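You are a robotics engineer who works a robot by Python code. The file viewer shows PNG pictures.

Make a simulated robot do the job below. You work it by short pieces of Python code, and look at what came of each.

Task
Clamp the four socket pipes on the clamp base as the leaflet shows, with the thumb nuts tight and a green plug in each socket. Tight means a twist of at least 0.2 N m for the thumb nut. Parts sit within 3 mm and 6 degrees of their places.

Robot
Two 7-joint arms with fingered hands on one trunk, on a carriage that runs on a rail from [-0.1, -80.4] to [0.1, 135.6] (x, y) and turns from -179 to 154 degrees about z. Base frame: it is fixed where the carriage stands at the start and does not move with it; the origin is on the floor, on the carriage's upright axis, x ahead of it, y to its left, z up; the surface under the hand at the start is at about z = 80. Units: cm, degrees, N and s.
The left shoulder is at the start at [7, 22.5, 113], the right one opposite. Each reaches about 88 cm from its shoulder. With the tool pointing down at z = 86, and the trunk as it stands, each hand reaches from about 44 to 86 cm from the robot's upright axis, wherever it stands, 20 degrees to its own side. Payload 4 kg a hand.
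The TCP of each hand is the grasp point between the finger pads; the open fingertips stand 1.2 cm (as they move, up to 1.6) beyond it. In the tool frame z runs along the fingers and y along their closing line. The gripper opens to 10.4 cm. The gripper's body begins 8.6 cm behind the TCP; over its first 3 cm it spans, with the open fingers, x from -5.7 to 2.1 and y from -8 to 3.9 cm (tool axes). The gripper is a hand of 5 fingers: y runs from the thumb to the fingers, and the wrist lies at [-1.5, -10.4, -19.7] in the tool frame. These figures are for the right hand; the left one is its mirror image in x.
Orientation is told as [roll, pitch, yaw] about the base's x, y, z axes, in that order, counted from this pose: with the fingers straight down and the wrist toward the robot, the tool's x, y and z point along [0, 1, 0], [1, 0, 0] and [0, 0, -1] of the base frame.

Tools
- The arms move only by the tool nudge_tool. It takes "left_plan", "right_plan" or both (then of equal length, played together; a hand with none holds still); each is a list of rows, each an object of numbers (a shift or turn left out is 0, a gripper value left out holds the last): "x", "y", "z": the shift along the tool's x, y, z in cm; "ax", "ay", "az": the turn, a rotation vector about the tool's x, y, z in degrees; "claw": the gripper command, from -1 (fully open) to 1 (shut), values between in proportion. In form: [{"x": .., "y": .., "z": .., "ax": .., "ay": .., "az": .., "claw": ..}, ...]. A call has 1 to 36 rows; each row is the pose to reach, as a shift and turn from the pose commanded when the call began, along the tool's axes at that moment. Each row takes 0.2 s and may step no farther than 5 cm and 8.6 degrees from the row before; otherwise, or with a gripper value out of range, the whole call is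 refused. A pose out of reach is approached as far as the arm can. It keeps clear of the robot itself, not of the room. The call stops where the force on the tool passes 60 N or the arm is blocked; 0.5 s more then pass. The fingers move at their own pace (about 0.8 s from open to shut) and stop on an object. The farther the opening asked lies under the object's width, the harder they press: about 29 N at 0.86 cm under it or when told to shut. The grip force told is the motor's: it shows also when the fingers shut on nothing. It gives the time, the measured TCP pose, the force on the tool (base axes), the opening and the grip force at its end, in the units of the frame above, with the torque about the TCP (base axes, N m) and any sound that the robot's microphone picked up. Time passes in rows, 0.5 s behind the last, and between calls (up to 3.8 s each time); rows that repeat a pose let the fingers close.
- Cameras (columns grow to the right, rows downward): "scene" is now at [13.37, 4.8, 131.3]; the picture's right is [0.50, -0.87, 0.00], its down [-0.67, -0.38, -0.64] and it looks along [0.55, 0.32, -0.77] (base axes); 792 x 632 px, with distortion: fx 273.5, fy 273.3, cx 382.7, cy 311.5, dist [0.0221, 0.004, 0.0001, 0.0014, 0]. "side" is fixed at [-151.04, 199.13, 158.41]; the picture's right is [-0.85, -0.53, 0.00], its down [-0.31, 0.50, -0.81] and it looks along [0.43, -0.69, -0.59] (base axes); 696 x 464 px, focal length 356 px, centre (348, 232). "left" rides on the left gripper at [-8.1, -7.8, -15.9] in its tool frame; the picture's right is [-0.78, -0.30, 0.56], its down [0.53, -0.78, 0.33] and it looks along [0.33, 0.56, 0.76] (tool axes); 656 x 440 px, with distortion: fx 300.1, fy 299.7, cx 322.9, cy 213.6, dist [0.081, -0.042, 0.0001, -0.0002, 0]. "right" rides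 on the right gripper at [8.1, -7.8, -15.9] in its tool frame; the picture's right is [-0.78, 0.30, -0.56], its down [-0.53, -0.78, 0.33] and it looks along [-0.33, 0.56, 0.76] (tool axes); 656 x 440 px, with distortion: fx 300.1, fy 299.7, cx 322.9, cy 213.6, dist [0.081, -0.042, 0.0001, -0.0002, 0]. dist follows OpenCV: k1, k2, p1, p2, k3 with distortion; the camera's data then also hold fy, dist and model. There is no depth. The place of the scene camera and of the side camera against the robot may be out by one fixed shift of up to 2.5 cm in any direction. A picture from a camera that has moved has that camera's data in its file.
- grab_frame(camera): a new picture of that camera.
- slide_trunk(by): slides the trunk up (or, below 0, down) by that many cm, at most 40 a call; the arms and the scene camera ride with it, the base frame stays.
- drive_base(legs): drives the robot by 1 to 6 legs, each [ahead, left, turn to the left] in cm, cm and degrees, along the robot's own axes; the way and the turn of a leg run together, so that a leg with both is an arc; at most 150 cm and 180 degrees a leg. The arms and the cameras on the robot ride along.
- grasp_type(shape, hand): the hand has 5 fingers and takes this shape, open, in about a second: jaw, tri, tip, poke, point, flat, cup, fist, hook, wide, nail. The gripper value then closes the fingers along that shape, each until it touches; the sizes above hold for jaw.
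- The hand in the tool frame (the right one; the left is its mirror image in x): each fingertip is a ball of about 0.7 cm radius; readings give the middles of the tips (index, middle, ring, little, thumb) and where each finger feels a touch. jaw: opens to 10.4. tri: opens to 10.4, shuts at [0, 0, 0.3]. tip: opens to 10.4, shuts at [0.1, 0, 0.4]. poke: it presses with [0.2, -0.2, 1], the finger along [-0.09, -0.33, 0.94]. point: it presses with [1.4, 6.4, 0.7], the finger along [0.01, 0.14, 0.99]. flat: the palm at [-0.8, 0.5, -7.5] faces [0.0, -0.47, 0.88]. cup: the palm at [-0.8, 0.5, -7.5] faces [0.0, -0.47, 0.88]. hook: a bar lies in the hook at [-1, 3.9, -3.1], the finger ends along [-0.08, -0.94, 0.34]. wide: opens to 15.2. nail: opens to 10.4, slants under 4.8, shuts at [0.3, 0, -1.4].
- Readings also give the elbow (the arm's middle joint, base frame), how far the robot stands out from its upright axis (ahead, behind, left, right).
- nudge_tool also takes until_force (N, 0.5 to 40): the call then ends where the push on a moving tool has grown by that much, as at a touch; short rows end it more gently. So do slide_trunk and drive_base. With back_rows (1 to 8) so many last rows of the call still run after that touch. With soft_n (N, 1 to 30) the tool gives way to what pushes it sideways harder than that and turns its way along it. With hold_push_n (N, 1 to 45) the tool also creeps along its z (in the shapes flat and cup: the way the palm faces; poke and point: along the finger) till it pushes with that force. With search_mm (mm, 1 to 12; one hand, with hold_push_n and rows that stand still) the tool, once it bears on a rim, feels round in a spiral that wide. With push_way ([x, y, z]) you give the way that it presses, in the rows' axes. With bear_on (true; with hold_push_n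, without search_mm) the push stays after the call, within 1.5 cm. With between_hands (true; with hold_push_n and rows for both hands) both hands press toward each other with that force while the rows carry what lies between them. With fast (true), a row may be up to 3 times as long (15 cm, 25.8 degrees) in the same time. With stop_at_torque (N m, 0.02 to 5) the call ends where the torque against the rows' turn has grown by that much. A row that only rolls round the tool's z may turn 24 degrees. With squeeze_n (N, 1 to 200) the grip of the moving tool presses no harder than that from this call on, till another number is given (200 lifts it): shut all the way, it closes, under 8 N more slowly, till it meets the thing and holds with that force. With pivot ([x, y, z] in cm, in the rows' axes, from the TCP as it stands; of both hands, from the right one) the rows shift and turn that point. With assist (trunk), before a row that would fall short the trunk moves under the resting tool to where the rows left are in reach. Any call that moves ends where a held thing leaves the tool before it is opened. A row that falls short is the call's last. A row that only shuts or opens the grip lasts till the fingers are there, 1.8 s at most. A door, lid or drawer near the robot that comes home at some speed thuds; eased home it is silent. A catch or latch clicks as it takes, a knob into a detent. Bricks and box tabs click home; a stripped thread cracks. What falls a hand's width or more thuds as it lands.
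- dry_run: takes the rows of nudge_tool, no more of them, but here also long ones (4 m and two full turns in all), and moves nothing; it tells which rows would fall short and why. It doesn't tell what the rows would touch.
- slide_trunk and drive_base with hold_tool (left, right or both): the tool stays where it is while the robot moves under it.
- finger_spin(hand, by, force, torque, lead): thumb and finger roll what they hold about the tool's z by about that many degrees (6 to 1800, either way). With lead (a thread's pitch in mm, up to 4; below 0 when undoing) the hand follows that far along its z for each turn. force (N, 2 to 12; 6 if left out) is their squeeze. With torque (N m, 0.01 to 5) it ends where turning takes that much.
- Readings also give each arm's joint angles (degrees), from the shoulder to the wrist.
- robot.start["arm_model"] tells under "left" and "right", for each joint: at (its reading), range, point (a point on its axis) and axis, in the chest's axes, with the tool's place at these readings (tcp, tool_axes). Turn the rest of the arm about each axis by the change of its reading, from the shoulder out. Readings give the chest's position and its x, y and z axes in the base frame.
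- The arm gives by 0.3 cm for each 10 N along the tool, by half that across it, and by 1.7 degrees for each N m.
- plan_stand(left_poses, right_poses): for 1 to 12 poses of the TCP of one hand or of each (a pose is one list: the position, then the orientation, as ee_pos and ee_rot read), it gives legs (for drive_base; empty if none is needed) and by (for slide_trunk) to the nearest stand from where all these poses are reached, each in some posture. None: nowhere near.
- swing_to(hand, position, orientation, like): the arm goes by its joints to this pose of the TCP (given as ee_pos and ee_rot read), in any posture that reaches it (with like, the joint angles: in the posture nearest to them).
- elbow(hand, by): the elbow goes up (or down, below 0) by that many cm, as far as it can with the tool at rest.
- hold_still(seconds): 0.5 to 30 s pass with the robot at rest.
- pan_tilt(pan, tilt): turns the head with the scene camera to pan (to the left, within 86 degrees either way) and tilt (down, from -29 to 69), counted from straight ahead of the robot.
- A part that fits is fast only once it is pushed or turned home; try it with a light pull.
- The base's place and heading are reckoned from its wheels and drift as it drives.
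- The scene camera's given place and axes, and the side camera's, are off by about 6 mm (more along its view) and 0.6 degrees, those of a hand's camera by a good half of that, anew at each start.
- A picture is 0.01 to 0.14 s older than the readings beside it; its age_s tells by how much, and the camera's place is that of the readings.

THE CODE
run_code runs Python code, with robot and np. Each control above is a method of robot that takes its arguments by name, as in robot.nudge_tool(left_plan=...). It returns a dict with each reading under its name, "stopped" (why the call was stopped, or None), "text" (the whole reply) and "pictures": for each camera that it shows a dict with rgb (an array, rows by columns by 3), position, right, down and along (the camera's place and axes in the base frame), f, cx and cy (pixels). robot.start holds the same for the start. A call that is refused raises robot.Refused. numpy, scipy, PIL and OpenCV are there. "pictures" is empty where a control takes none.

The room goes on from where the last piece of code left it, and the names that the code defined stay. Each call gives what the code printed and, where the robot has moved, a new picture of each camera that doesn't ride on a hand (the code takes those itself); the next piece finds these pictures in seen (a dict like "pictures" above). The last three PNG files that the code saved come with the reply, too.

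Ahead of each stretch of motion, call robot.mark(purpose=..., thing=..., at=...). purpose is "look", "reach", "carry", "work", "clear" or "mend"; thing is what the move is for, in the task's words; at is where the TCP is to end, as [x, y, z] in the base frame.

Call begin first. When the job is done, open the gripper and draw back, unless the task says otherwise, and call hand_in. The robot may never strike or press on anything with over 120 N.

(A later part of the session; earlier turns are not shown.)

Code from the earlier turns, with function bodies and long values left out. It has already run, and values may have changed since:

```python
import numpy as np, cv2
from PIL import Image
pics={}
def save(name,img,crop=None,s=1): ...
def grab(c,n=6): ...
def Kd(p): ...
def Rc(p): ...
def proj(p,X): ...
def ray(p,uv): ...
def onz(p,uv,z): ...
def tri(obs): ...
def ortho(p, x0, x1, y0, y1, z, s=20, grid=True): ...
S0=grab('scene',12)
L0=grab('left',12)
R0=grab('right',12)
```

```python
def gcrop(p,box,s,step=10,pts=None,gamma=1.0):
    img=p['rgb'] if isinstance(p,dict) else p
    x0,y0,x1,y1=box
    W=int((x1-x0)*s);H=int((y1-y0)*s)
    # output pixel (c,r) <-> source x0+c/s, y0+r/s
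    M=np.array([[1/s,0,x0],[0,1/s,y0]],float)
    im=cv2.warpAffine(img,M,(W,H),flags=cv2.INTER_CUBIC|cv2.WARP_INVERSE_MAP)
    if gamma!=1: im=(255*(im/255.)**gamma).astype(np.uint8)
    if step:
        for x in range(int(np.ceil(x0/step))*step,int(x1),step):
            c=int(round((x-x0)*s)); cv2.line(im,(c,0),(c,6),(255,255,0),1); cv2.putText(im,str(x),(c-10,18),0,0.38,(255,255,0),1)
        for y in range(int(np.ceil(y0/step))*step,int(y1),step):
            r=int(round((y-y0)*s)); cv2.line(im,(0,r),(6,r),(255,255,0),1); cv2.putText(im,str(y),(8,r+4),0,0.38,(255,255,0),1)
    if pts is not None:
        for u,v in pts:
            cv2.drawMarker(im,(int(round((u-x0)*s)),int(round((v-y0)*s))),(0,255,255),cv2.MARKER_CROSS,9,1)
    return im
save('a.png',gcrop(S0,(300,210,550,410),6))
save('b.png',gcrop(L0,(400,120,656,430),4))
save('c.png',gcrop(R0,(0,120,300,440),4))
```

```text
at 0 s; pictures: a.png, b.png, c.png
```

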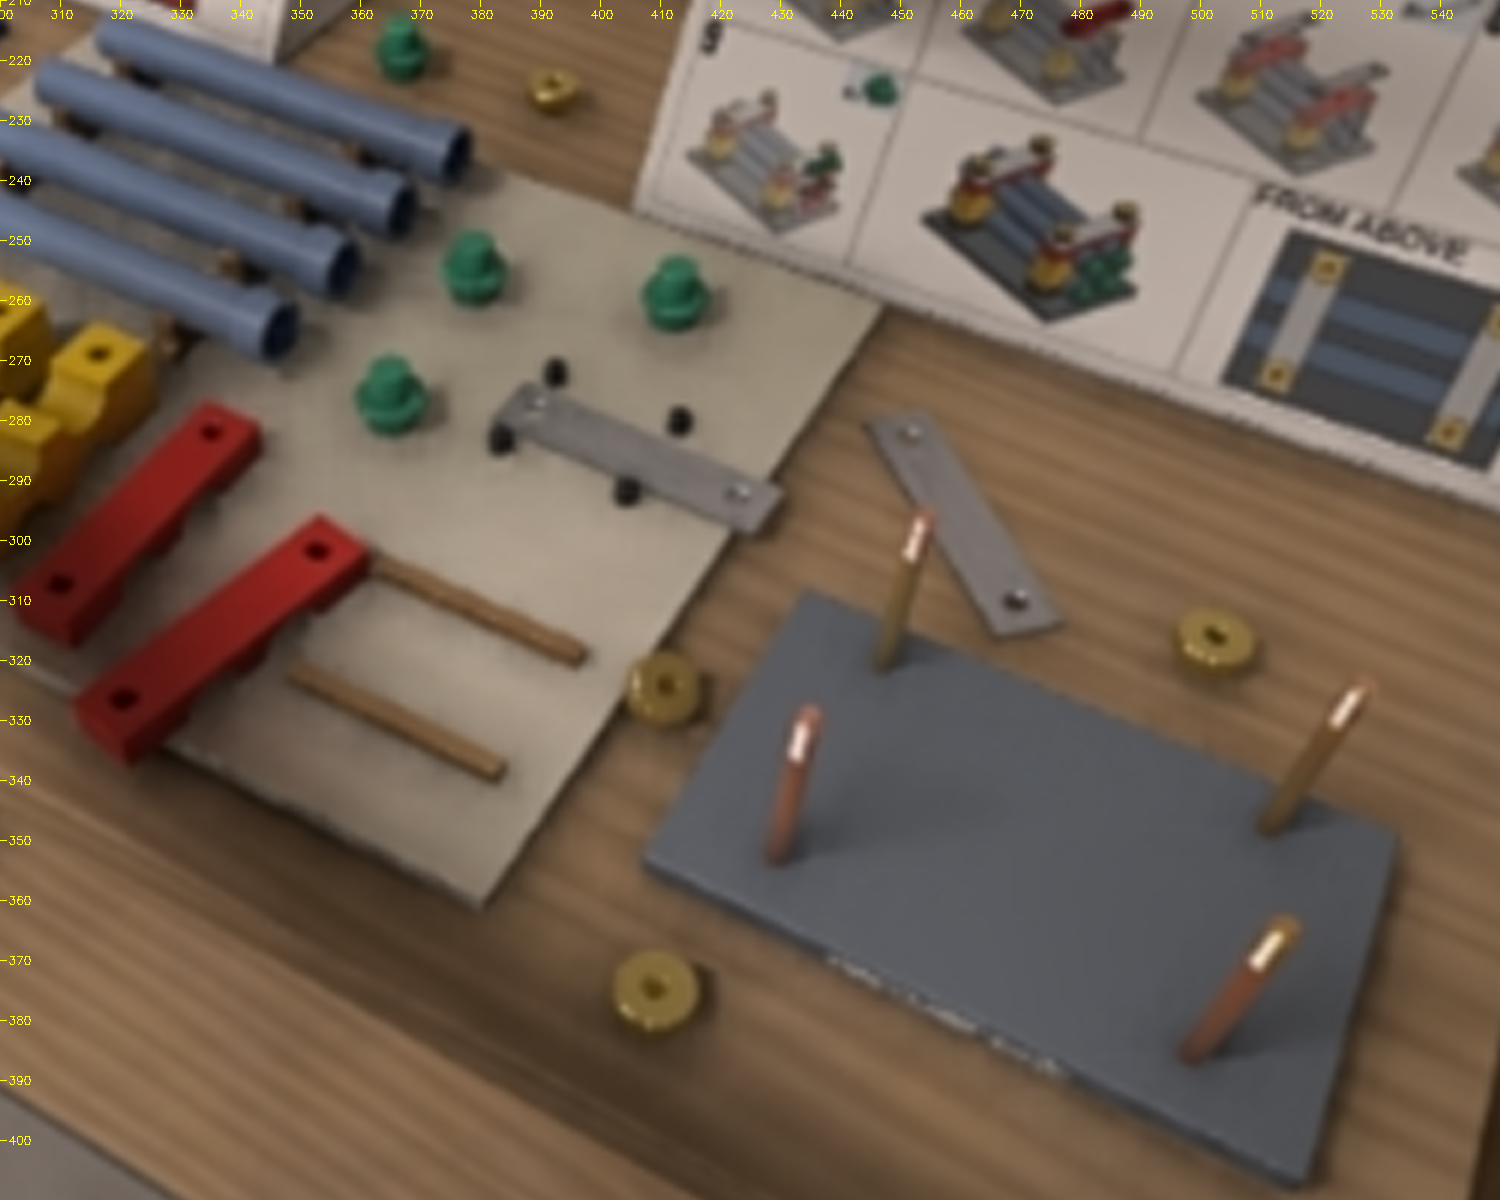

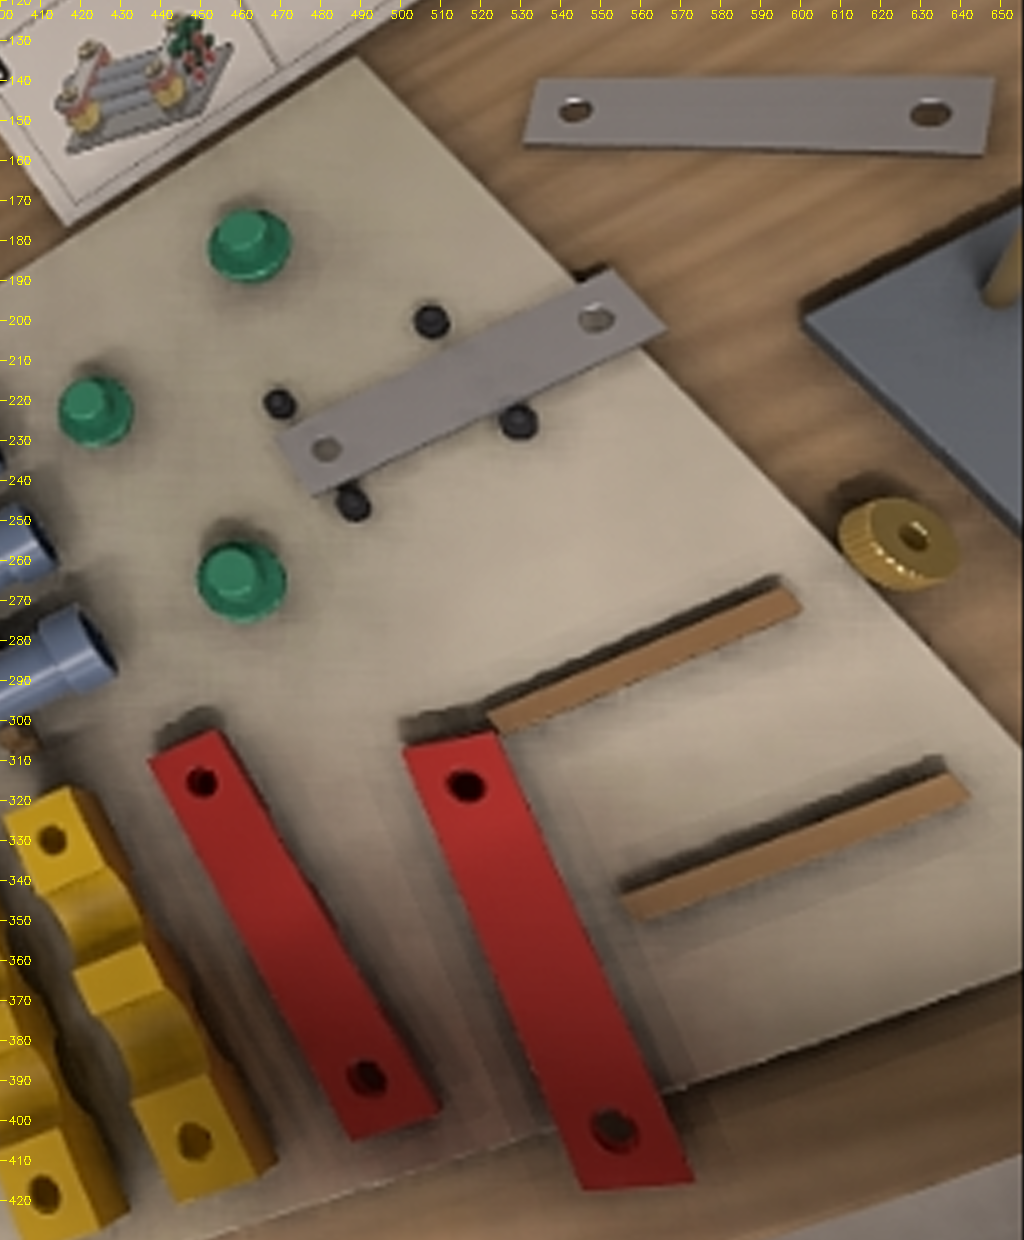

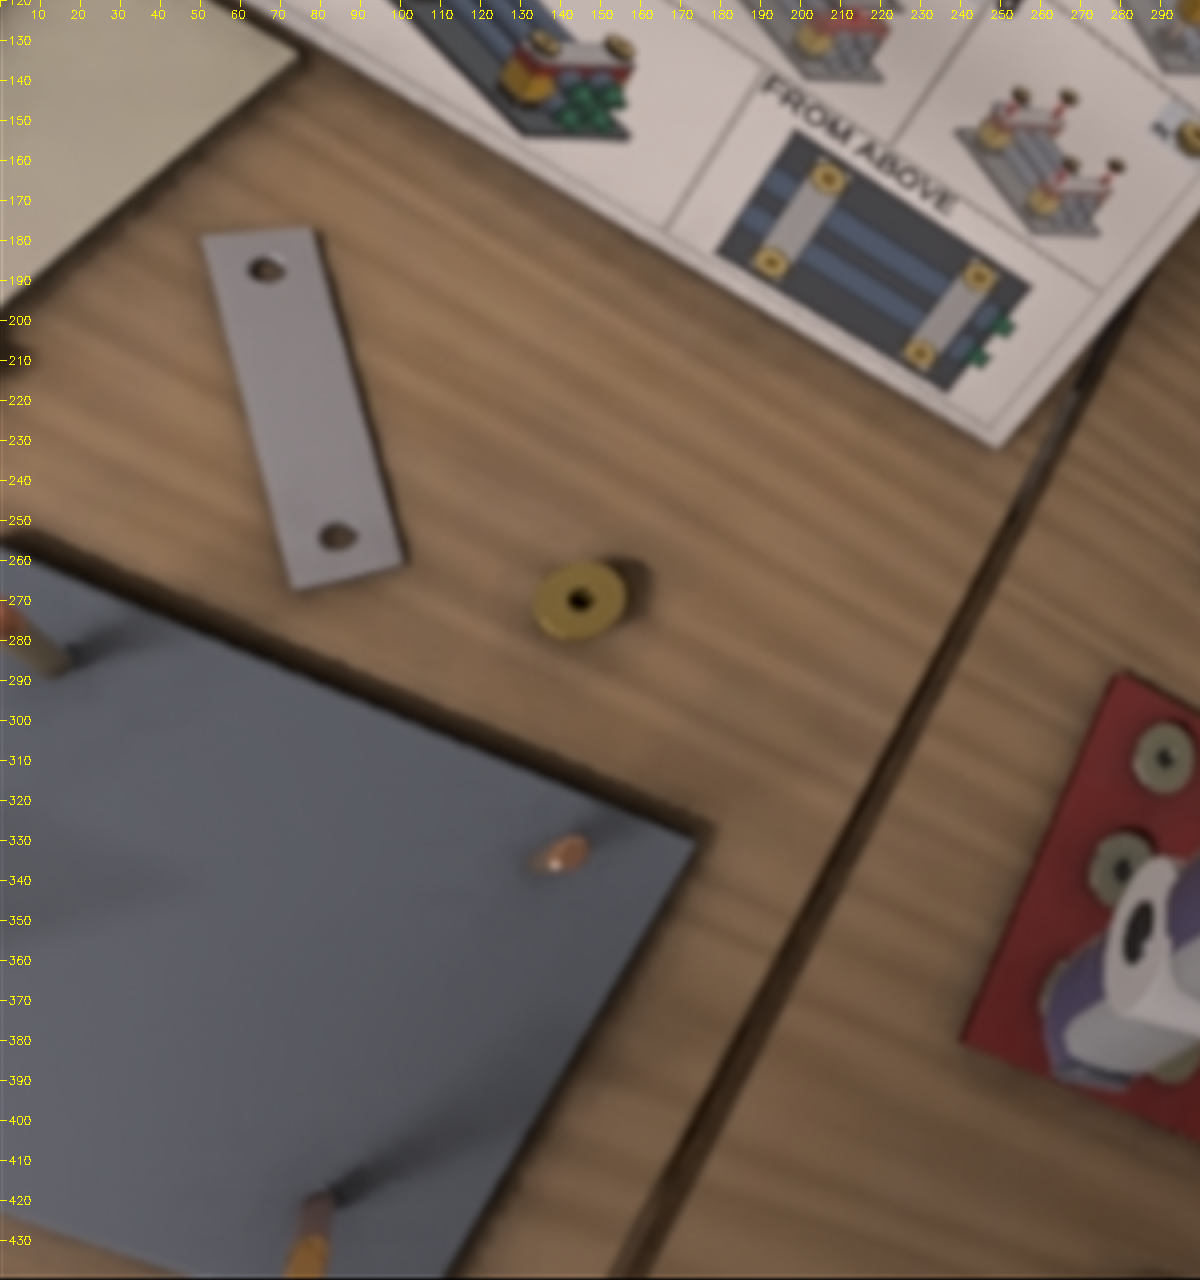

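```python
from scipy.spatial.transform import Rotation as Rot
from scipy.optimize import least_squares
views={'S0':('scene',S0),'L0':('left',L0),'R0':('right',R0)}
OBS={
'S0':dict(matFR=(447.3,260.8),sB1=(452,282),sB2=(469.3,310),sA1=(389.5,277.2),sA2=(423.2,292),r1f=(335.3,282),r1n=(310.2,307.3),r2f=(352.8,301.8),r2n=(320.7,326.5),y2f=(316.3,269),nutM=(411,324.2),nutB=(502.7,316),nutF=(392.2,225),bFL=(434.7,308.3),bFR=(533,349.2),aTL=(521.3,254.7),aBL=(512.7,272.3),aBR=(541.5,281.8)),
'L0':dict(matFR=(489.5,134.3),sB1=(544,147.3),sB2=(632.5,148.3),sA1=(481.5,232.3),sA2=(549,199.5),r1f=(450.5,315.8),r1n=(492,389.5),r2f=(516.8,316.8),r2n=(553.8,402.8),y2f=(413,330),nutM=(628.5,254),bFL=(600.8,199.5),aTL=(577,22.8),aBL=(586.8,51),aBR=(635.2,19),nutF=(367.6,175.4)),
'R0':dict(matFR=(75.3,134),sB1=(66.8,187.3),sB2=(84.5,254.3),nutB=(145,270),bFR=(174.5,330.8),aTL=(207,164.3),aBL=(192.8,185.5),aBR=(230,208.3))}
CAL={'scene':np.zeros(6),'left':np.zeros(6),'right':np.zeros(6)}
def corr(cam,p,c=None,d=None):
    c=CAL[cam] if c is None else c
    R=Rc(p); q=dict(p)
    pos=np.array(p['position'],float)+(c[:3] if cam=='scene' else c[:3]@R)
    R2=Rot.from_rotvec(np.radians(c[3:])).as_matrix()@R
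    if d is not None:
        pos=pos+d[:3]; R2=R2@Rot.from_rotvec(np.radians(d[3:])).as_matrix().T
    q['position']=pos;q['right'],q['down'],q['along']=R2
    return q
DV={}
def V(n):
    cam,p=views[n]; return corr(cam,p,None,DV.get(n))
PTS={}
def bundle(extra=None,sp=0.04,sr=0.08,verbose=True):
    names=sorted({k for o in OBS.values() for k in o if sum(k in oo for oo in OBS.values())>=2})
    vs=list(OBS); cams=['scene','left','right']
    X0=[PTS[k] if k in PTS else tri([(V(v),OBS[v][k]) for v in vs if k in OBS[v]])[0] for k in names]
    x0=np.r_[np.concatenate([CAL[c] for c in cams]),np.concatenate([DV.get(v,np.zeros(6)) for v in vs]),np.ravel(X0)]
    n0=18+6*len(vs)
    idx={v:[i for i,k in enumerate(names) if k in OBS[v]] for v in vs}
    uv={v:np.array([OBS[v][names[i]] for i in idx[v]],float) for v in vs}
    def f(x,rep=False):
        C={c:x[6*i:6*i+6] for i,c in enumerate(cams)}; P=x[n0:].reshape(-1,3); r=[]
        for j,v in enumerate(vs):
            cam,p=views[v]; d=x[18+6*j:24+6*j]
            if idx[v]:
                e=(proj(corr(cam,p,C[cam],d),P[idx[v]])-uv[v])
                if rep: print(v,'rms %.2f'%np.sqrt((e**2).mean()),[(names[i],np.round(ee,1).tolist()) for i,ee in zip(idx[v],e) if np.abs(ee).max()>1.0])
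                r.append(e.ravel()/0.4)
            r.append(d/np.array([sp]*3+[sr]*3))
        r.append(C['scene']/np.array([1.5]*3+[.5]*3))
        for c in cams[1:]: r.append(C[c]/np.array([.25]*3+[.3]*3))
        if extra: r.append(np.array(extra(dict(zip(names,P)))))
        return np.concatenate(r)
    s=least_squares(f,x0,loss='soft_l1',f_scale=2)
    x=s.x
    for i,c in enumerate(cams): CAL[c]=x[6*i:6*i+6]
    for j,v in enumerate(vs): DV[v]=x[18+6*j:24+6*j]
    PTS.update(dict(zip(names,x[n0:].reshape(-1,3))))
    if verbose:
        f(x,True); print({c:np.round(CAL[c],2).tolist() for c in CAL})
        for k in names: print(k,np.round(PTS[k],2))
np.set_printoptions(suppress=True,precision=2)
def ex(P):
    return [(P['sB1'][2]-P['sB2'][2])/.03,(P['r1f'][2]-P['r1n'][2])/.03,(P['bFL'][2]-P['bFR'][2])/.03,(P['nutB'][2]-P['nutF'][2])/.05,(P['nutB'][2]-P['nutM'][2])/.05]
bundle(ex)
for a,b in [('sB1','sB2'),('sA1','sA2'),('r1f','r1n'),('r2f','r2n'),('bFL','bFR')]: print(a,b,np.linalg.norm(PTS[a]-PTS[b]))
```

```text
S0 rms 0.22 []
L0 rms 0.13 []
R0 rms 0.11 []
{'scene': [-0.07, 0.05, -1.51, -0.44, 0.26, 0.38], 'left': [-0.03, -0.04, 0.01, -0.18, -0.07, -0.08], 'right': [0.0, 0.03, -0.04, 0.02, 0.02, 0.09]}
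aBL [73.74  3.03 84.13]
aBR [73.66 -3.61 84.17]
aTL [76.03  3.   88.04]
bFL [54.44 15.21 82.64]
bFR [54.39 -6.09 82.64]
matFR [71.98 18.98 82.35]
nutB [59.61  1.42 83.09]
nutF [78.89 39.79 83.08]
nutM [47.35 17.53 83.11]
r1f [48.93 38.86 84.03]
r1n [39.59 38.85 84.02]
r2f [45.74 31.6  84.03]
r2n [36.6  33.54 83.92]
sA1 [57.66 28.89 83.28]
sA2 [57.4  19.52 83.11]
sB1 [64.97 15.06 82.16]
sB2 [58.48  8.34 82.16]
y2f [48.99 44.29 85.71]
sB1 sB2 9.34354594118279
sA1 sA2 9.36985345665478
r1f r1n 9.340517693108552
r2f r2n 9.339661737274783
bFL bFR 21.293377405533008
at 0 s; pictures: none, as the robot has not moved
```

```python
RR0=np.array([[0,1,0],[1,0,0],[0,0,-1.]]).T
def Rm(rpy): return Rot.from_euler('xyz',rpy,degrees=True).as_matrix()@RR0
def rpy(R): return Rot.from_matrix(R@RR0.T).as_euler('xyz',degrees=True)
ST=dict(robot.start)
def pose(h): return np.array(ST[h+'_ee_pos'],float),Rm(ST[h+'_ee_rot'])
def row(p0,R0,p,R,claw=None):
    d=R0.T@(np.array(p,float)-p0); a=np.degrees(Rot.from_matrix(R0.T@R).as_rotvec())
    r=dict(x=float(d[0]),y=float(d[1]),z=float(d[2]),ax=float(a[0]),ay=float(a[1]),az=float(a[2]))
    if claw is not None: r['claw']=float(np.clip(claw,-1,1))
    return r
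def dry(h,targets):
    p0,R0=pose(h)
    rows=[row(p0,R0,t[:3],Rm(t[3:])) for t in targets]
    r=robot.dry_run(**{h+'_plan':rows}); return r['text']
print(onz(V('L0'),[(260+105/5,150+1213/5),(260+295/5,150+1350/5),(260+461/5,150+1443/5)],83.7))
print(onz(V('S0'),[(215+118/4.5,190+230/4.5),(215+117/4.5,190+314/4.5),(215+250/4.5,190+288/4.5),(215+124/4.5,190+380/4.5)],83.9))
for t in [[44,60,83.5,0,0,-90],[45,70,83.5,0,0,-42],[47,11,84.5,0,0,-90],[47,-3,84.5,0,0,-90],[69,51,84.5,0,0,0],[79,40,83,0,0,0],[79,40,83,0,0,30],[78,48,84,0,0,30],[47,-7,85,45,0,0]]:
    print(t,dry('left',[t]))
```

```text
[[49.35 72.15 83.7 ]
 [43.37 65.53 83.7 ]
 [39.69 60.51 83.7 ]]
[[48.98 71.33 83.9 ]
 [43.33 65.02 83.9 ]
 [48.96 60.22 83.9 ]
 [39.61 60.25 83.9 ]]
[44, 60, 83.5, 0, 0, -90] every row is in reach
left fingertips at the last pose, as now bent (base frame): [[43.3, 54.2, 83.1], [45.0, 54.1, 83.0], [46.7, 54.0, 83.4], [48.2, 54.3, 85.3], [43.9, 65.9, 83.2]]
[45, 70, 83.5, 0, 0, -42] every row is in reach
left fingertips at the last pose, as now bent (base frame): [[48.8, 65.7, 83.1], [50.0, 66.9, 83.0], [51.2, 68.1, 83.4], [52.0, 69.4, 85.3], [40.5, 73.9, 83.2]]
[47, 11, 84.5, 0, 0, -90] every row is in reach
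left fingertips at the last pose, as now bent (base frame): [[46.3, 5.2, 84.1], [48.0, 5.1, 84.0], [49.7, 5.0, 84.4], [51.2, 5.3, 86.3], [46.9, 16.9, 84.2]]
[47, -3, 84.5, 0, 0, -90] every row is in reach
left fingertips at the last pose, as now bent (base frame): [[46.3, -8.8, 84.1], [48.0, -8.9, 84.0], [49.7, -9.0, 84.4], [51.2, -8.7, 86.3], [46.9, 2.9, 84.2]]
[69, 51, 84.5, 0, 0, 0] every row is in reach
left fingertips at the last pose, as now bent (base frame): [[74.7, 50.4, 84.1], [74.8, 52.1, 84.0], [74.9, 53.8, 84.4], [74.6, 55.3, 86.3], [63.0, 51.0, 84.2]]
[79, 40, 83, 0, 0, 0] every row is in reach
left fingertips at the last pose, as now bent (base frame): [[84.7, 39.4, 82.6], [84.8, 41.1, 82.5], [84.9, 42.8, 82.9], [84.6, 44.3, 84.8], [73.0, 40.0, 82.7]]
[79, 40, 83, 0, 0, 30] every row is in reach
left fingertips at the last pose, as now bent (base frame): [[84.2, 42.4, 82.6], [83.4, 43.9, 82.5], [82.7, 45.4, 82.9], [81.7, 46.6, 84.8], [73.8, 37.1, 82.7]]
[78, 48, 84, 0, 0, 30] every row is in reach
left fingertips at the last pose, as now bent (base frame): [[83.2, 50.4, 83.6], [82.4, 51.9, 83.5], [81.7, 53.4, 83.9], [80.7, 54.6, 85.8], [72.8, 45.1, 83.7]]
[47, -7, 85, 45, 0, 0] every row is in reach
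left fingertips at the last pose, as now bent (base frame): [[52.7, -7.2, 84.3], [52.8, -5.9, 85.4], [52.9, -5.0, 86.9], [52.6, -5.3, 89.3], [41.0, -6.9, 84.8]]
at 0 s; pictures: scene, side
```

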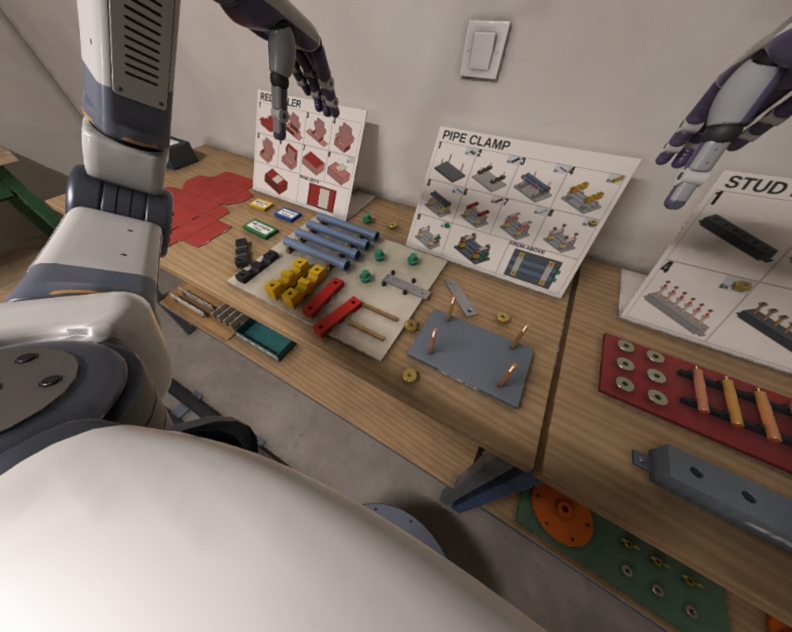

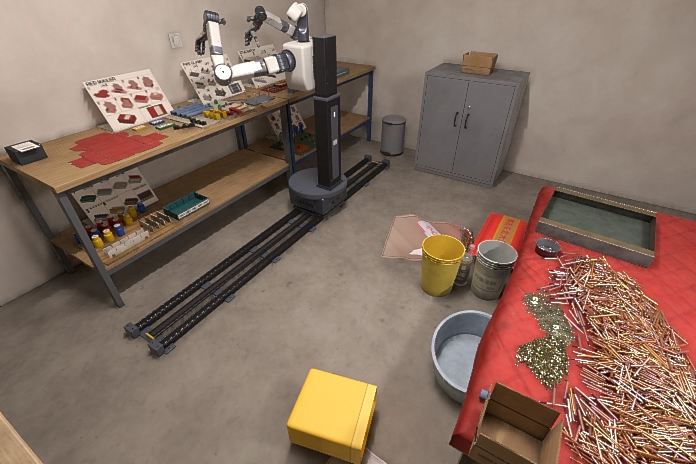

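```python
from scipy.spatial.transform import Slerp
from scipy.ndimage import gaussian_filter1d
CL={'left':-1.,'right':-1.}
def w2c(w): return 1-2*w/10.4
def upd(r,h=None,quiet=False):
    for k,v in r.items():
        if k not in('pictures',): ST[k]=v
    if h and not quiet:
        print('t',r.get('clock'),'stop:',r['stopped'],'| pos',r.get(h+'_ee_pos'),'rot',r.get(h+'_ee_rot'),'F',r.get(h+'_wrist_force'),'T',r.get(h+'_ft_torque'),'w',r.get(h+'_width'),'grip',r.get(h+'_grip_force'))
    return r
def path(p0,R0,wps,step=4.0,astep=7.5,rnd=2.0,minrows=2):
    # wps: list of (pos,R); returns list of (pos,R,u) along a path with rounded corners and eased ends
    P=[np.array(p0,float)]+[np.array(w[0],float) for w in wps]; Rs=[R0]+[w[1] for w in wps]
    L=[max(np.linalg.norm(P[i+1]-P[i]),np.degrees(Rot.from_matrix(Rs[i].T@Rs[i+1]).magnitude())*step/astep,1e-3) for i in range(len(wps))]
    S=np.r_[0,np.cumsum(L)]; N=400; s=np.linspace(0,S[-1],N)
    PP=np.stack([np.interp(s,S,[p[k] for p in P]) for k in range(3)],1)
    if len(wps)>1 and rnd>0:
        sg=min(rnd/(S[-1]/N),N/5); pad=min(int(4*sg)+1,N-1)
        E=np.r_[2*PP[0]-PP[pad:0:-1],PP,2*PP[-1]-PP[-2:-pad-2:-1]]
        PP=gaussian_filter1d(E,sg,axis=0,mode='nearest')[pad:pad+N]; PP[0]=P[0];PP[-1]=P[-1]
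    sl=Slerp(S,Rot.from_matrix(Rs))
    n=max(minrows,int(np.ceil(S[-1]/step)))
    while True:
        v=np.ones(n); 
        if n>=4: v[0]=v[-1]=0.45
        if n>=7: v[0]=v[-1]=0.35; v[1]=v[-2]=0.75
        u=np.cumsum(v)/v.sum()
        if S[-1]*v.max()/v.sum()<=step*1.02: break
        n+=1
    return [(np.array([np.interp(uu*S[-1],s,PP[:,k]) for k in range(3)]),sl(min(uu*S[-1],S[-1])).as_matrix(),uu) for uu in u]
def go(h,wps,w=None,wspan=(0,1),step=4.0,astep=7.5,rnd=2.0,minrows=2,dryrun=False,hold=0,**kw):
    p0,R0=pose(h); W=[]; Rl=R0
    for t in wps:
        if isinstance(t,tuple): Rl=t[1]; W.append((t[0],Rl))
        else:
            if len(t)==6: Rl=Rm(t[3:])
            W.append((t[:3],Rl))
    pts=path(p0,R0,W,step,astep,rnd,minrows); rows=[]
    c1=None if w is None else w2c(w)
    for p,R,u in pts:
        c=None
        if c1 is not None and u>=wspan[0]: c=CL[h]+(c1-CL[h])*min(1,(u-wspan[0])/(wspan[1]-wspan[0]))
        rows.append(row(p0,R0,p,R,c))
    rows+=[rows[-1]]*hold
    if dryrun:
        print(len(rows),'rows',robot.dry_run(**{h+'_plan':rows})['text']); return pts
    r=robot.nudge_tool(**{h+'_plan':rows},**kw)
    if c1 is not None: CL[h]=c1
    return upd(r,h)
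def rel(h,d,n=None,w=None,**kw):
    p0,R0=pose(h); d=np.array(d,float)
    n=n or max(1,int(np.ceil(np.linalg.norm(d)/2)))
    rows=[row(p0,R0,p0+d*(i+1)/n,R0,None if w is None else w2c(w)) for i in range(n)]
    r=robot.nudge_tool(**{h+'_plan':rows},**kw)
    if w is not None: CL[h]=w2c(w)
    return upd(r,h)
def shape(h,s):
    r=upd(robot.grasp_type(shape=s,hand=h),h); CL[h]=-1.; print(r[h+'_fingertips']); return r
POSE={}
def snap(name,cam='left',n=4):
    p=grab(cam,n); views[name]=(cam,p); POSE[name]=pose(cam) if cam!='scene' else None
    return V(name)
robot.mark(purpose='reach',thing='black saddle',at=[46.3,68.5,83.4])
shape('left','tri')
r=go('left',[[46.3,68.5,94,0,0,-42.2]],w=5.4)
print(r['text'])
v=snap('L1')
save('a.png',gcrop(v,(0,0,656,440),2.2,step=20))
```

```text
t 0.9 stop: None | pos [49.02, 38.83, 116.48] rot [0.0, -0.1, 0.0] F [0.2, -0.4, 0.7] T [0.01, -0.01, 0.04] w 10.19 grip 0.0
[[-0.92, 5.73, 0.28], [0.87, 5.9, 0.41], [2.51, -0.76, -5.24], [3.65, -0.74, -5.62], [-0.02, -5.87, 0.17]]
t 3.6 stop: None | pos [46.05, 68.71, 94.05] rot [-0.2, -0.1, -42.1] F [0.0, -1.2, 0.5] T [0.01, 0.03, -0.02] w 5.15 grip 0.1
clock: 3.6
left_ee_pos: [46.05, 68.71, 94.05]
left_ee_rot: [-0.2, -0.1, -42.1]
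left_wrist_force: [0.0, -1.2, 0.5]
left_ft_torque: [0.01, 0.03, -0.02]
left_width: 5.15
left_grip_force: 0.1
left_shape: tri
left_fingertips: [[-0.89, 3.31, 0.44], [0.96, 3.31, 0.25], [2.54, -0.71, -5.51], [3.57, -0.83, -6.2], [-0.03, -3.16, 0.28]]
left_joint angles: [56.4, 73.7, -28.0, 40.7, 98.2, -95.2, -77.4]
left_elbow: [16.57, 54.97, 108.39]
right_ee_pos: [57.44, -7.31, 114.98]
right_ee_rot: [0.0, 0.0, 0.0]
right_wrist_force: [1.1, -0.6, -0.5]
right_ft_torque: [-0.04, -0.02, 0.01]
right_width: 10.34
right_grip_force: 0.1
right_shape: jaw
right_fingertips: [[0.63, 5.79, 0.28], [-1.01, 5.84, 0.38], [-2.85, 5.98, -0.04], [-4.32, 5.67, -1.86], [0.04, -5.83, 0.24]]
right_joint angles: [101.6, 25.8, -66.8, 94.9, -112.2, 102.5, -118.0]
right_elbow: [37.87, -35.65, 119.67]
left joints allow a turn about the tool's z of: [10.0, -200.0]
trunk travel left (down, up): [-62.5, 31.5]
robot x, y, heading: [0.2, -0.1, 0.1]
stands out: [65.1, 22.8, 157.6, 102.4]
chest position: [0.13, -0.03, 112.78]
chest axes: [[1.0, 0.0, -0.0003], [0.0, 1.0, 0.0], [0.0003, 0.0, 1.0]]
head pan, tilt: [29.9, 50.3]
at 4 s; pictures: scene, side, a.png
```

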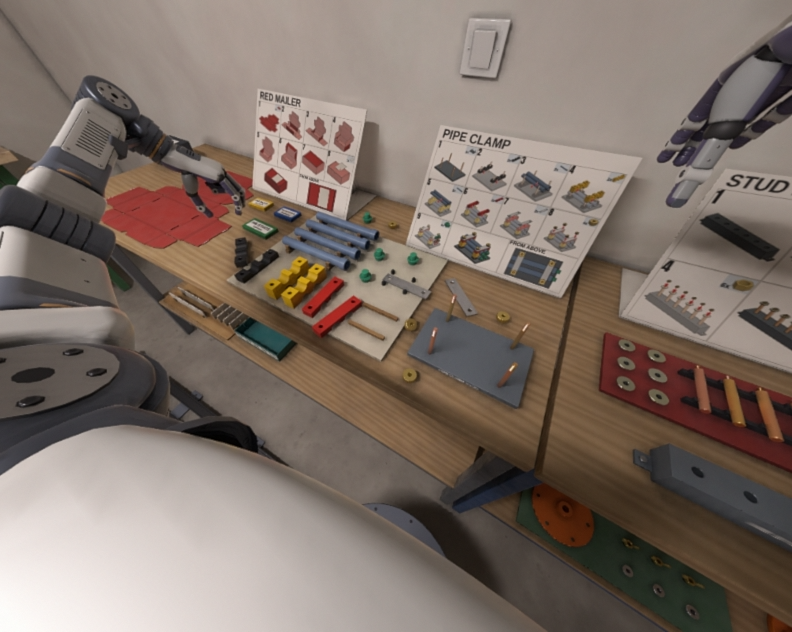

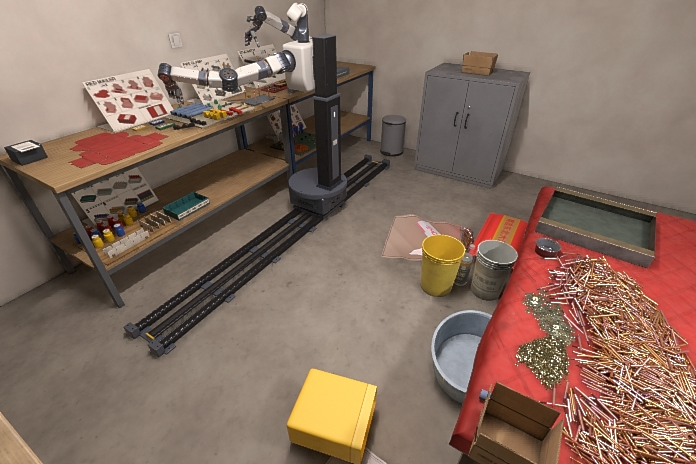

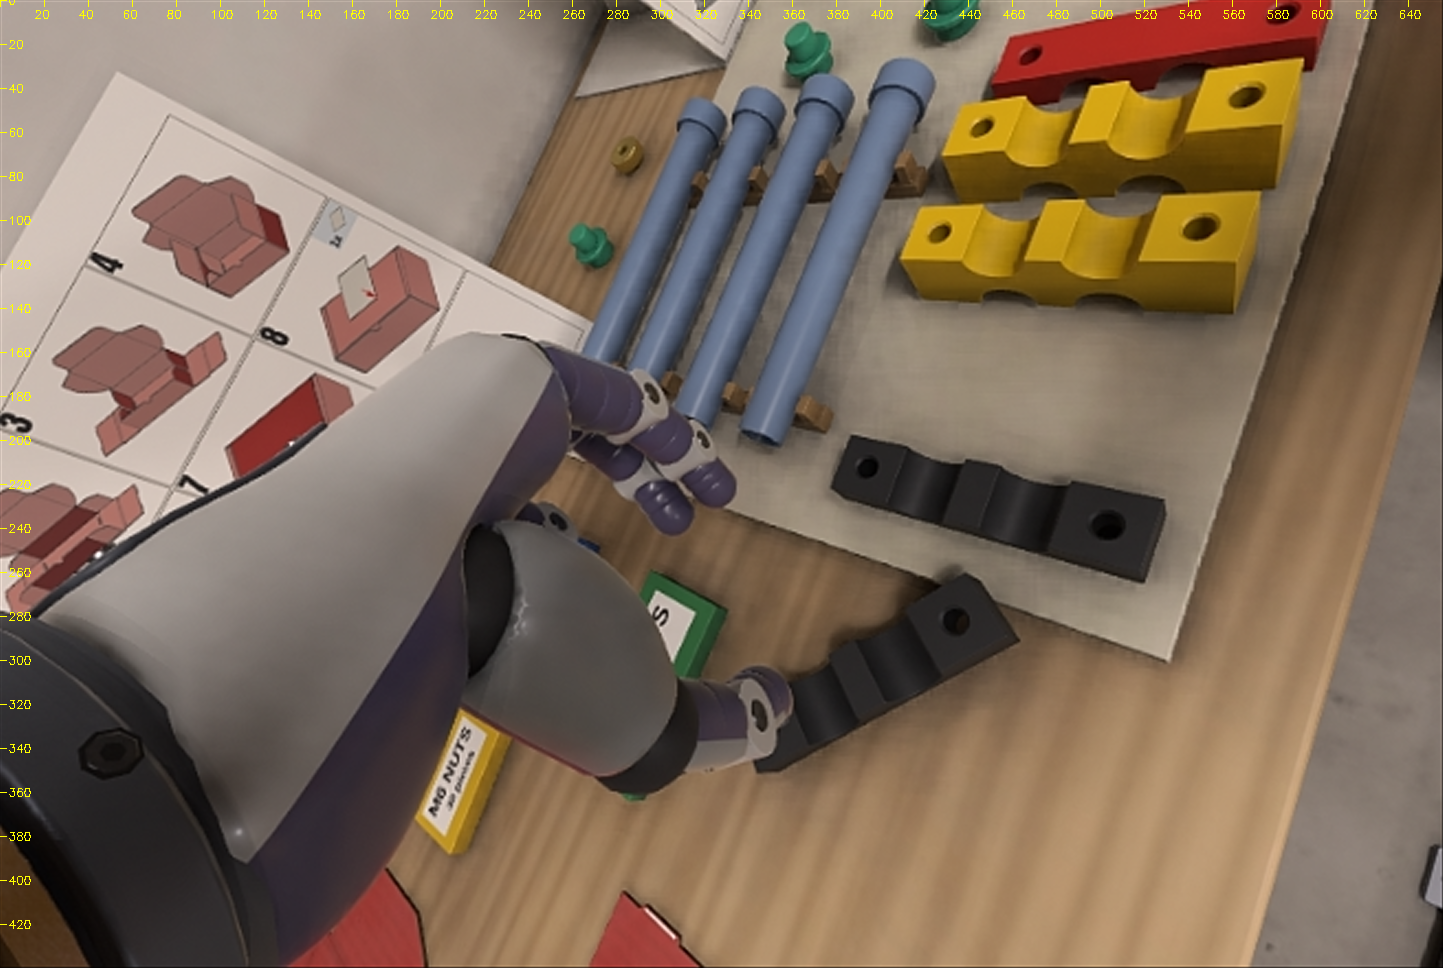

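```python
CAMT={'left':np.array([-8.1,-7.8,-15.9]),'right':np.array([8.1,-7.8,-15.9])}
p,R=pose('left'); print(views['L1'][1]['position'],p+R@CAMT['left'])
p,R=np.array(robot.start['left_ee_pos']),Rm(robot.start['left_ee_rot']); print(views['L0'][1]['position'],p+R@CAMT['left'])
save('a.png',gcrop(V('L1'),(330,180,550,360),7,gamma=0.6))
save('b.png',gcrop(V('L1'),(250,0,610,215),4.4))
save('c.png',gcrop(V('L0'),(260,300,480,440),7,gamma=0.7))
```

```text
[ 34.86  67.85 110.15] [ 34.85  67.99 109.96]
[ 41.28  30.63 132.37] [ 41.2   30.73 132.36]
at 4 s; pictures: a.png, b.png, c.png
```

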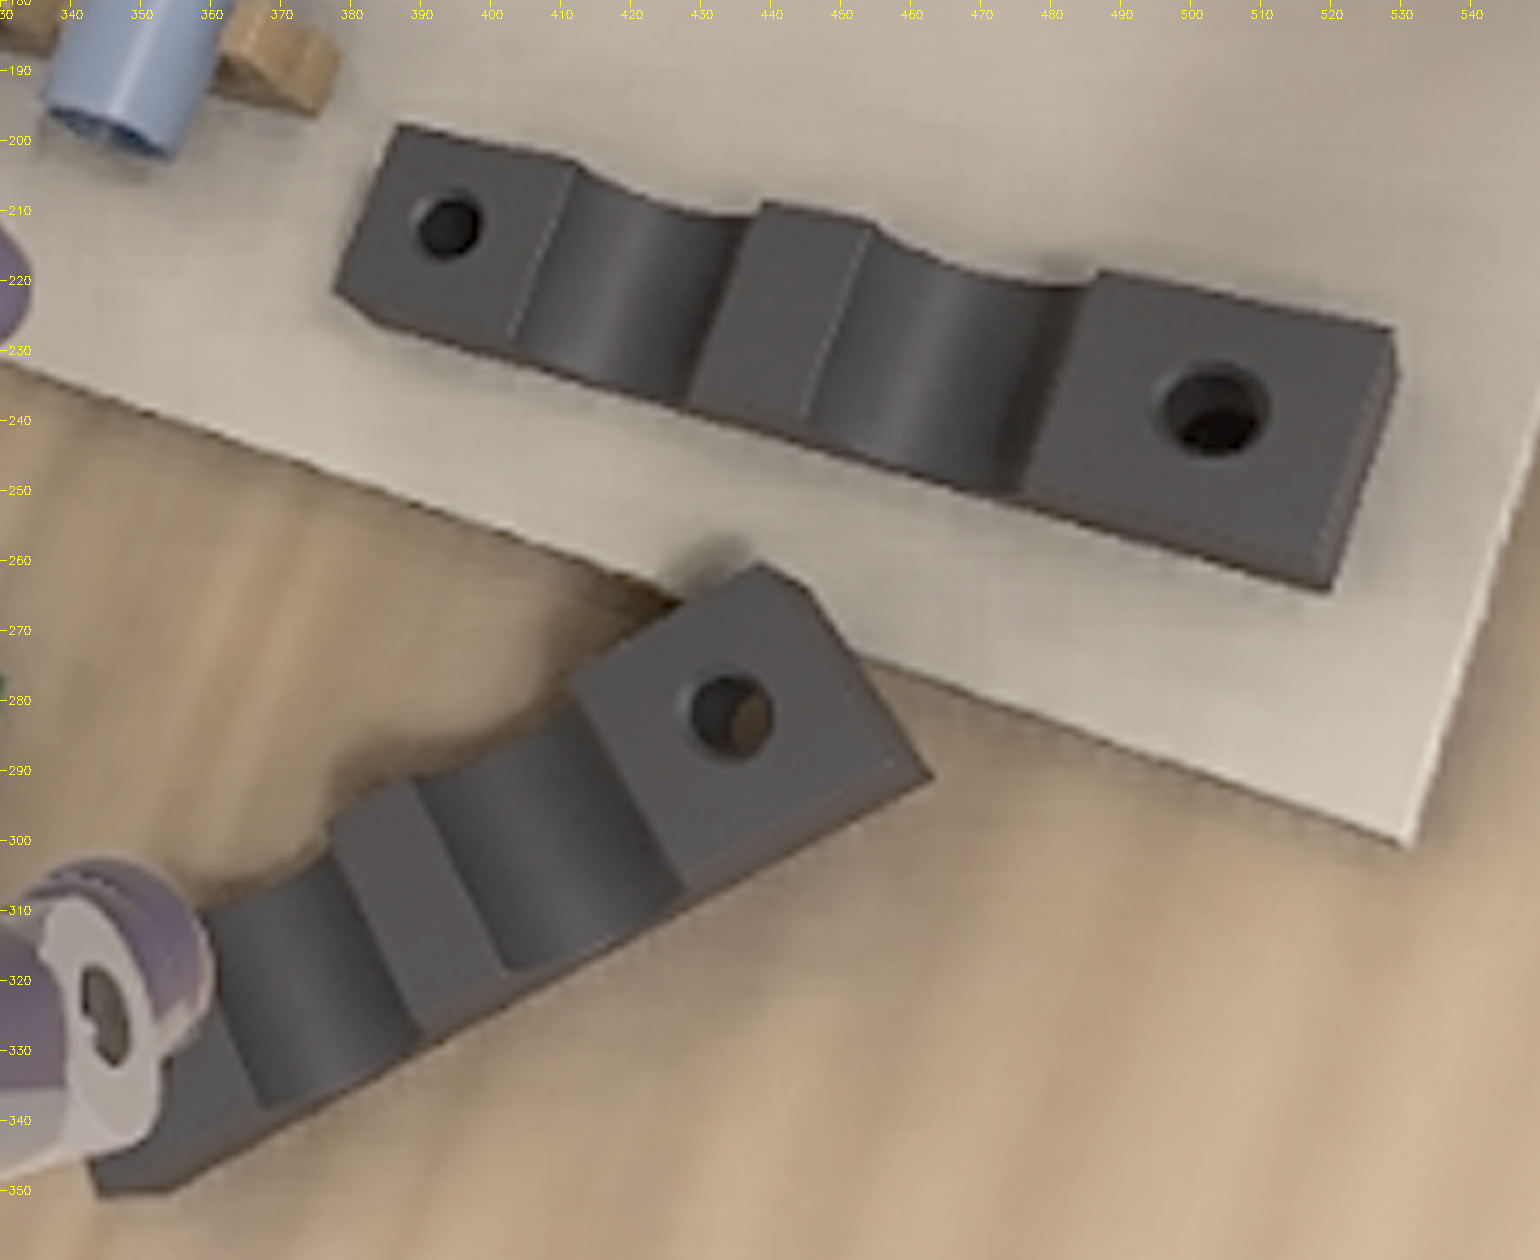

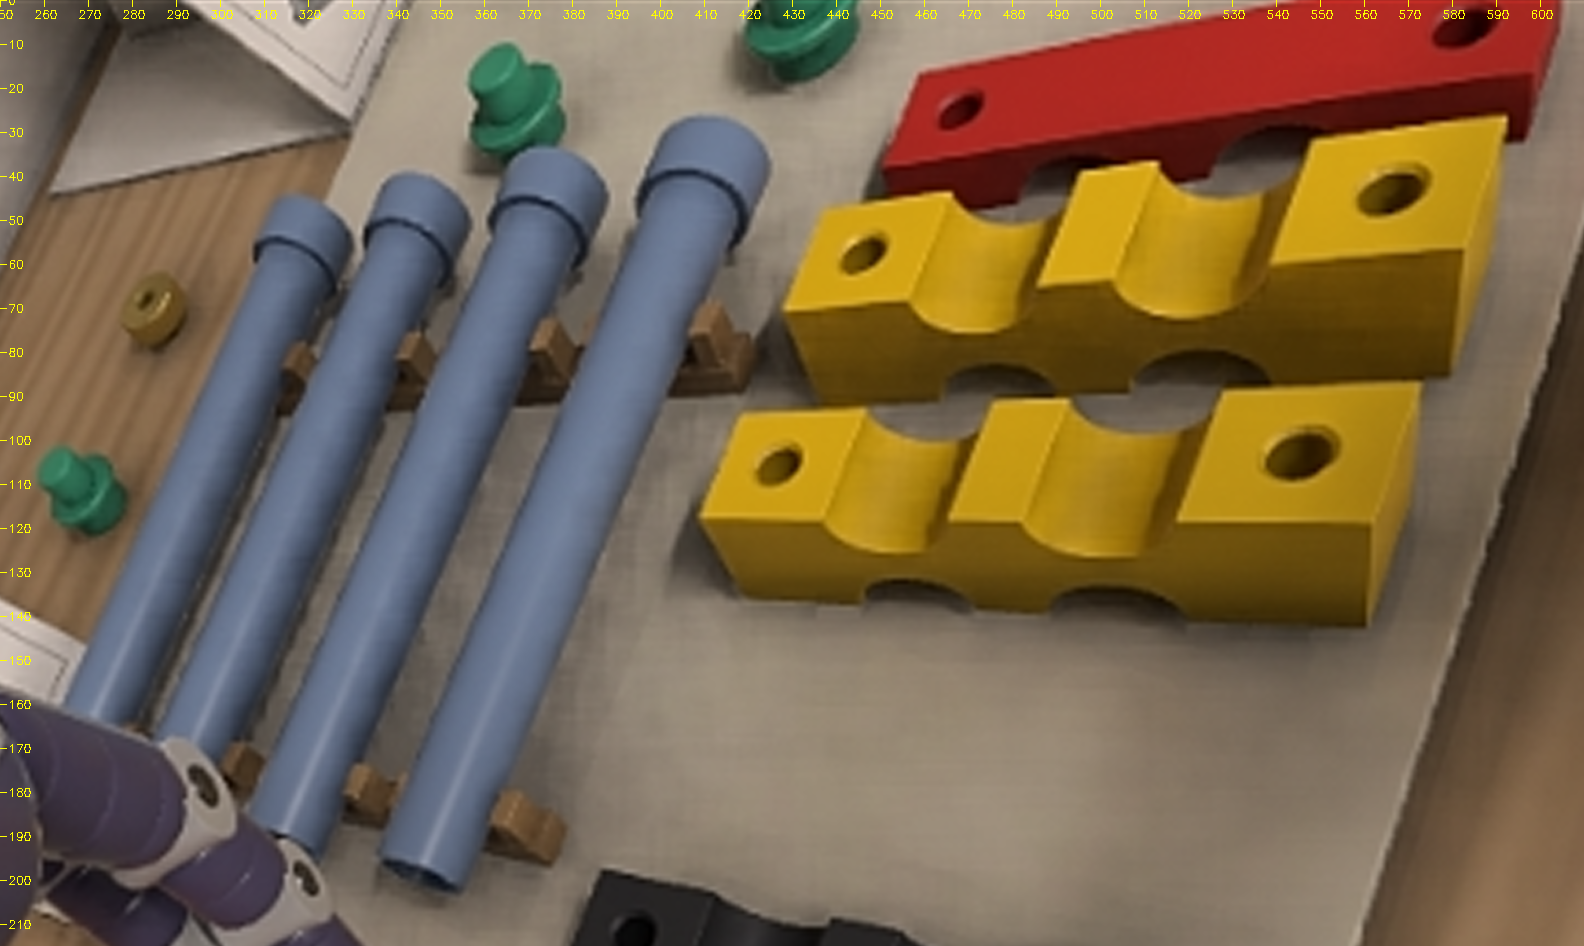

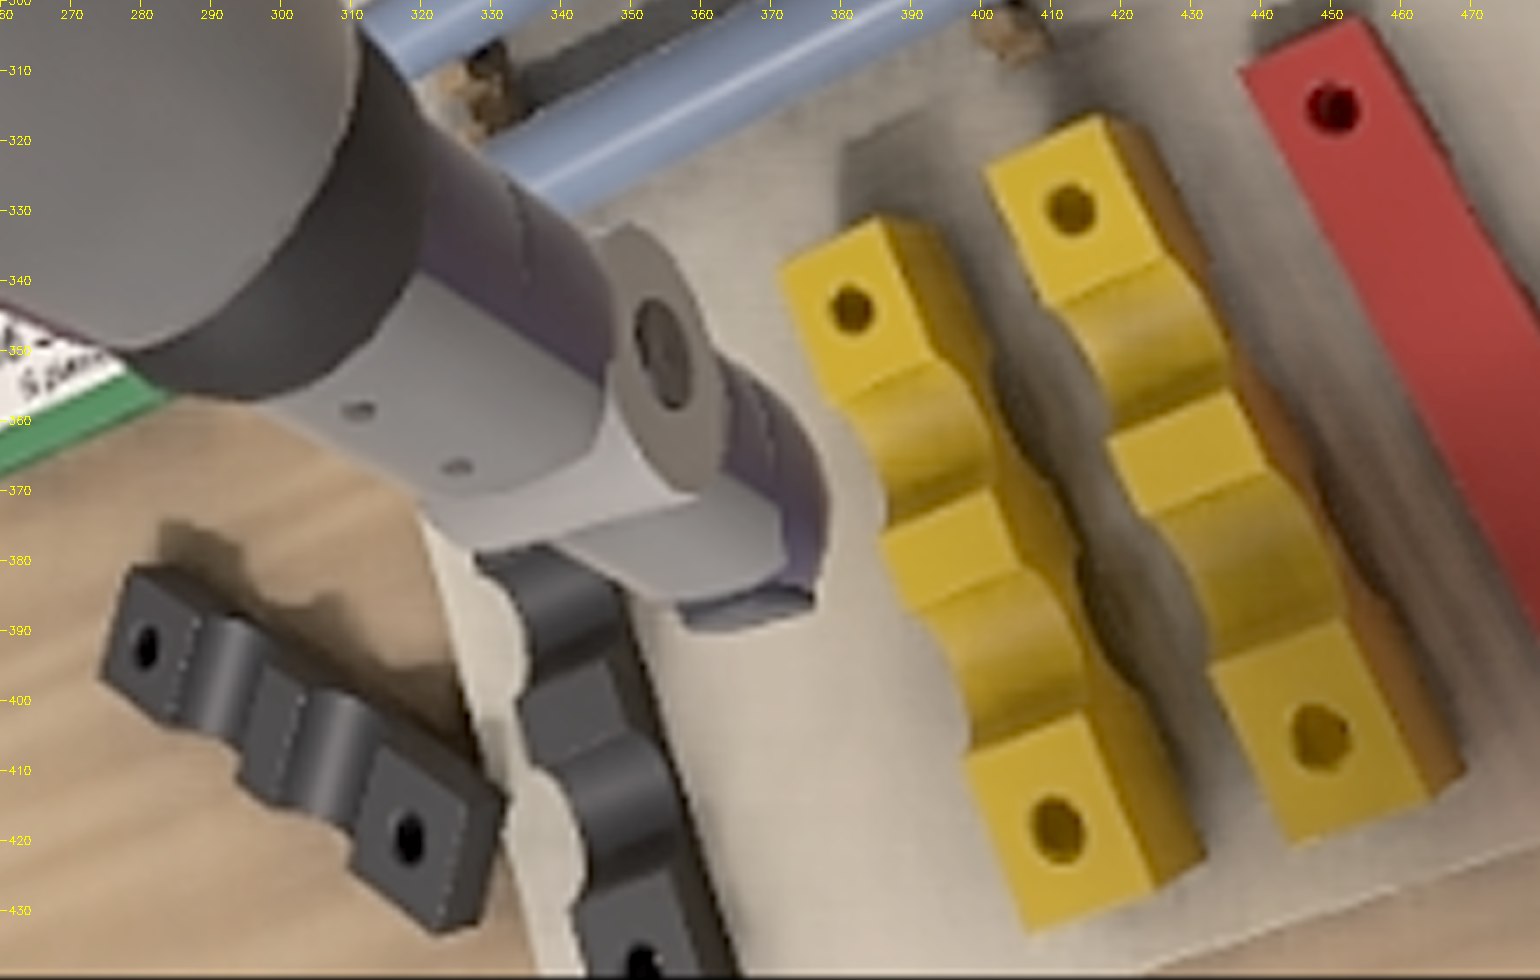

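```python
OBS['L1']=dict(b1f=(393.9,212.3),b1n=(503.1,238.3),b2n=(434,282.1),matNL=(531.4,301.1),y1f=(426.8,105.7),y1n=(545.7,102.7),y2f=(446.1,57.7),y2n=(566.6,42.5),r1f=(468.2,24.5),r1n=(582.5,5.7),nutF=(283.2,67.7),pF=(263.2,105.2),pM=(362.5,15),yc1=(408.9,117.5),yc2=(418.6,93.6),yc3=(561.8,118.6),yc4=(572.7,86.6))
OBS['L0'].update(b2f=(281,392.6),b2n=(318.4,419.7),b1n=(351.9,437.9),y1f=(381.7,344.1),y1n=(411.3,418.4),y2n=(448.6,405.3),yc1=(371.1,338.3),yc2=(385.7,331),yc3=(407,433.4),yc4=(424.7,427.1),pF=(334.8,199.6),pM=(422,219.2))
OBS['S0'].update(y1f=(299.3,261.4),y1n=(271.7,284.7),y2n=(289.7,292.7),b1f=(270.2,253.6),b1n=(242.2,274),b2f=(240.8,240.7),b2n=(240.6,259.4),matNL=(226.6,280.3))
def ex(P):
    e=[(P['sB1'][2]-P['sB2'][2])/.03,(P['r1f'][2]-P['r1n'][2])/.03,(P['bFL'][2]-P['bFR'][2])/.03,(P['nutB'][2]-P['nutF'][2])/.05,(P['nutB'][2]-P['nutM'][2])/.05]
    for a,b in [('y1f','y1n'),('y1f','y2f'),('y2f','y2n'),('b1f','b1n'),('b2f','b2n'),('matNL','matFR'),('pF','pF')]: e.append((P[a][2]-P[b][2])/.04)
    return e
bundle(ex)
for a,b in [('sB1','sB2'),('sA1','sA2'),('r1f','r1n'),('y1f','y1n'),('y2f','y2n'),('b1f','b1n'),('b2f','b2n'),('bFL','bFR'),('yc1','yc2'),('yc1','yc3')]: print(a,b,round(np.linalg.norm(PTS[a]-PTS[b]),2))
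print(DV)
```

```text
S0 rms 0.22 []
L0 rms 0.15 []
R0 rms 0.13 []
L1 rms 0.09 []
{'scene': [-0.68, -0.43, -1.61, -0.53, 0.52, 0.32], 'left': [-0.23, 0.15, 0.05, -0.05, 0.03, -0.03], 'right': [0.1, 0.07, 0.03, 0.02, -0.11, 0.13]}
aBL [74.43  2.85 82.97]
aBR [74.37 -3.95 82.98]
aTL [76.78  2.82 86.97]
b1f [49.06 61.35 83.07]
b1n [39.48 61.34 83.06]
b2f [49.23 73.18 82.97]
b2n [43.27 66.52 82.97]
bFL [54.65 15.26 81.52]
bFR [54.58 -6.48 81.52]
matFR [72.58 19.16 81.22]
matNL [36.77 65.16 81.23]
nutB [59.92  1.2  81.98]
nutF [79.59 40.46 81.96]
nutM [47.4  17.61 82.  ]
pF [78.4  48.8  83.24]
pM [63.85 35.52 84.05]
r1f [48.96 39.37 83.07]
r1n [39.42 39.39 83.06]
r2f [45.71 31.98 83.06]
r2n [36.38 33.93 82.96]
sA1 [57.89 29.25 82.26]
sA2 [57.66 19.68 82.03]
sB1 [65.41 15.14 81.05]
sB2 [58.78  8.27 81.04]
y1f [49.   50.39 84.89]
y1n [39.41 50.37 84.89]
y2f [48.97 44.92 84.89]
y2n [39.4  44.86 84.9 ]
yc1 [50.41 51.71 84.88]
yc2 [50.42 48.93 84.87]
yc3 [38.09 51.75 84.87]
yc4 [38.08 49.04 84.93]
sB1 sB2 9.55
sA1 sA2 9.57
r1f r1n 9.53
y1f y1n 9.59
y2f y2n 9.57
b1f b1n 9.58
b2f b2n 8.93
bFL bFR 21.74
yc1 yc2 2.77
yc1 yc3 12.32
{'S0': array([-0.  , -0.  , -0.  ,  0.01, -0.01,  0.01]), 'L0': array([-0.  ,  0.  , -0.  ,  0.  ,  0.02,  0.  ]), 'R0': array([-0.  , -0.  ,  0.  , -0.01,  0.  ,  0.  ]), 'L1': array([ 0.  ,  0.  ,  0.  , -0.02, -0.02, -0.01])}
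at 4 s; pictures: none, as the robot has not moved
```

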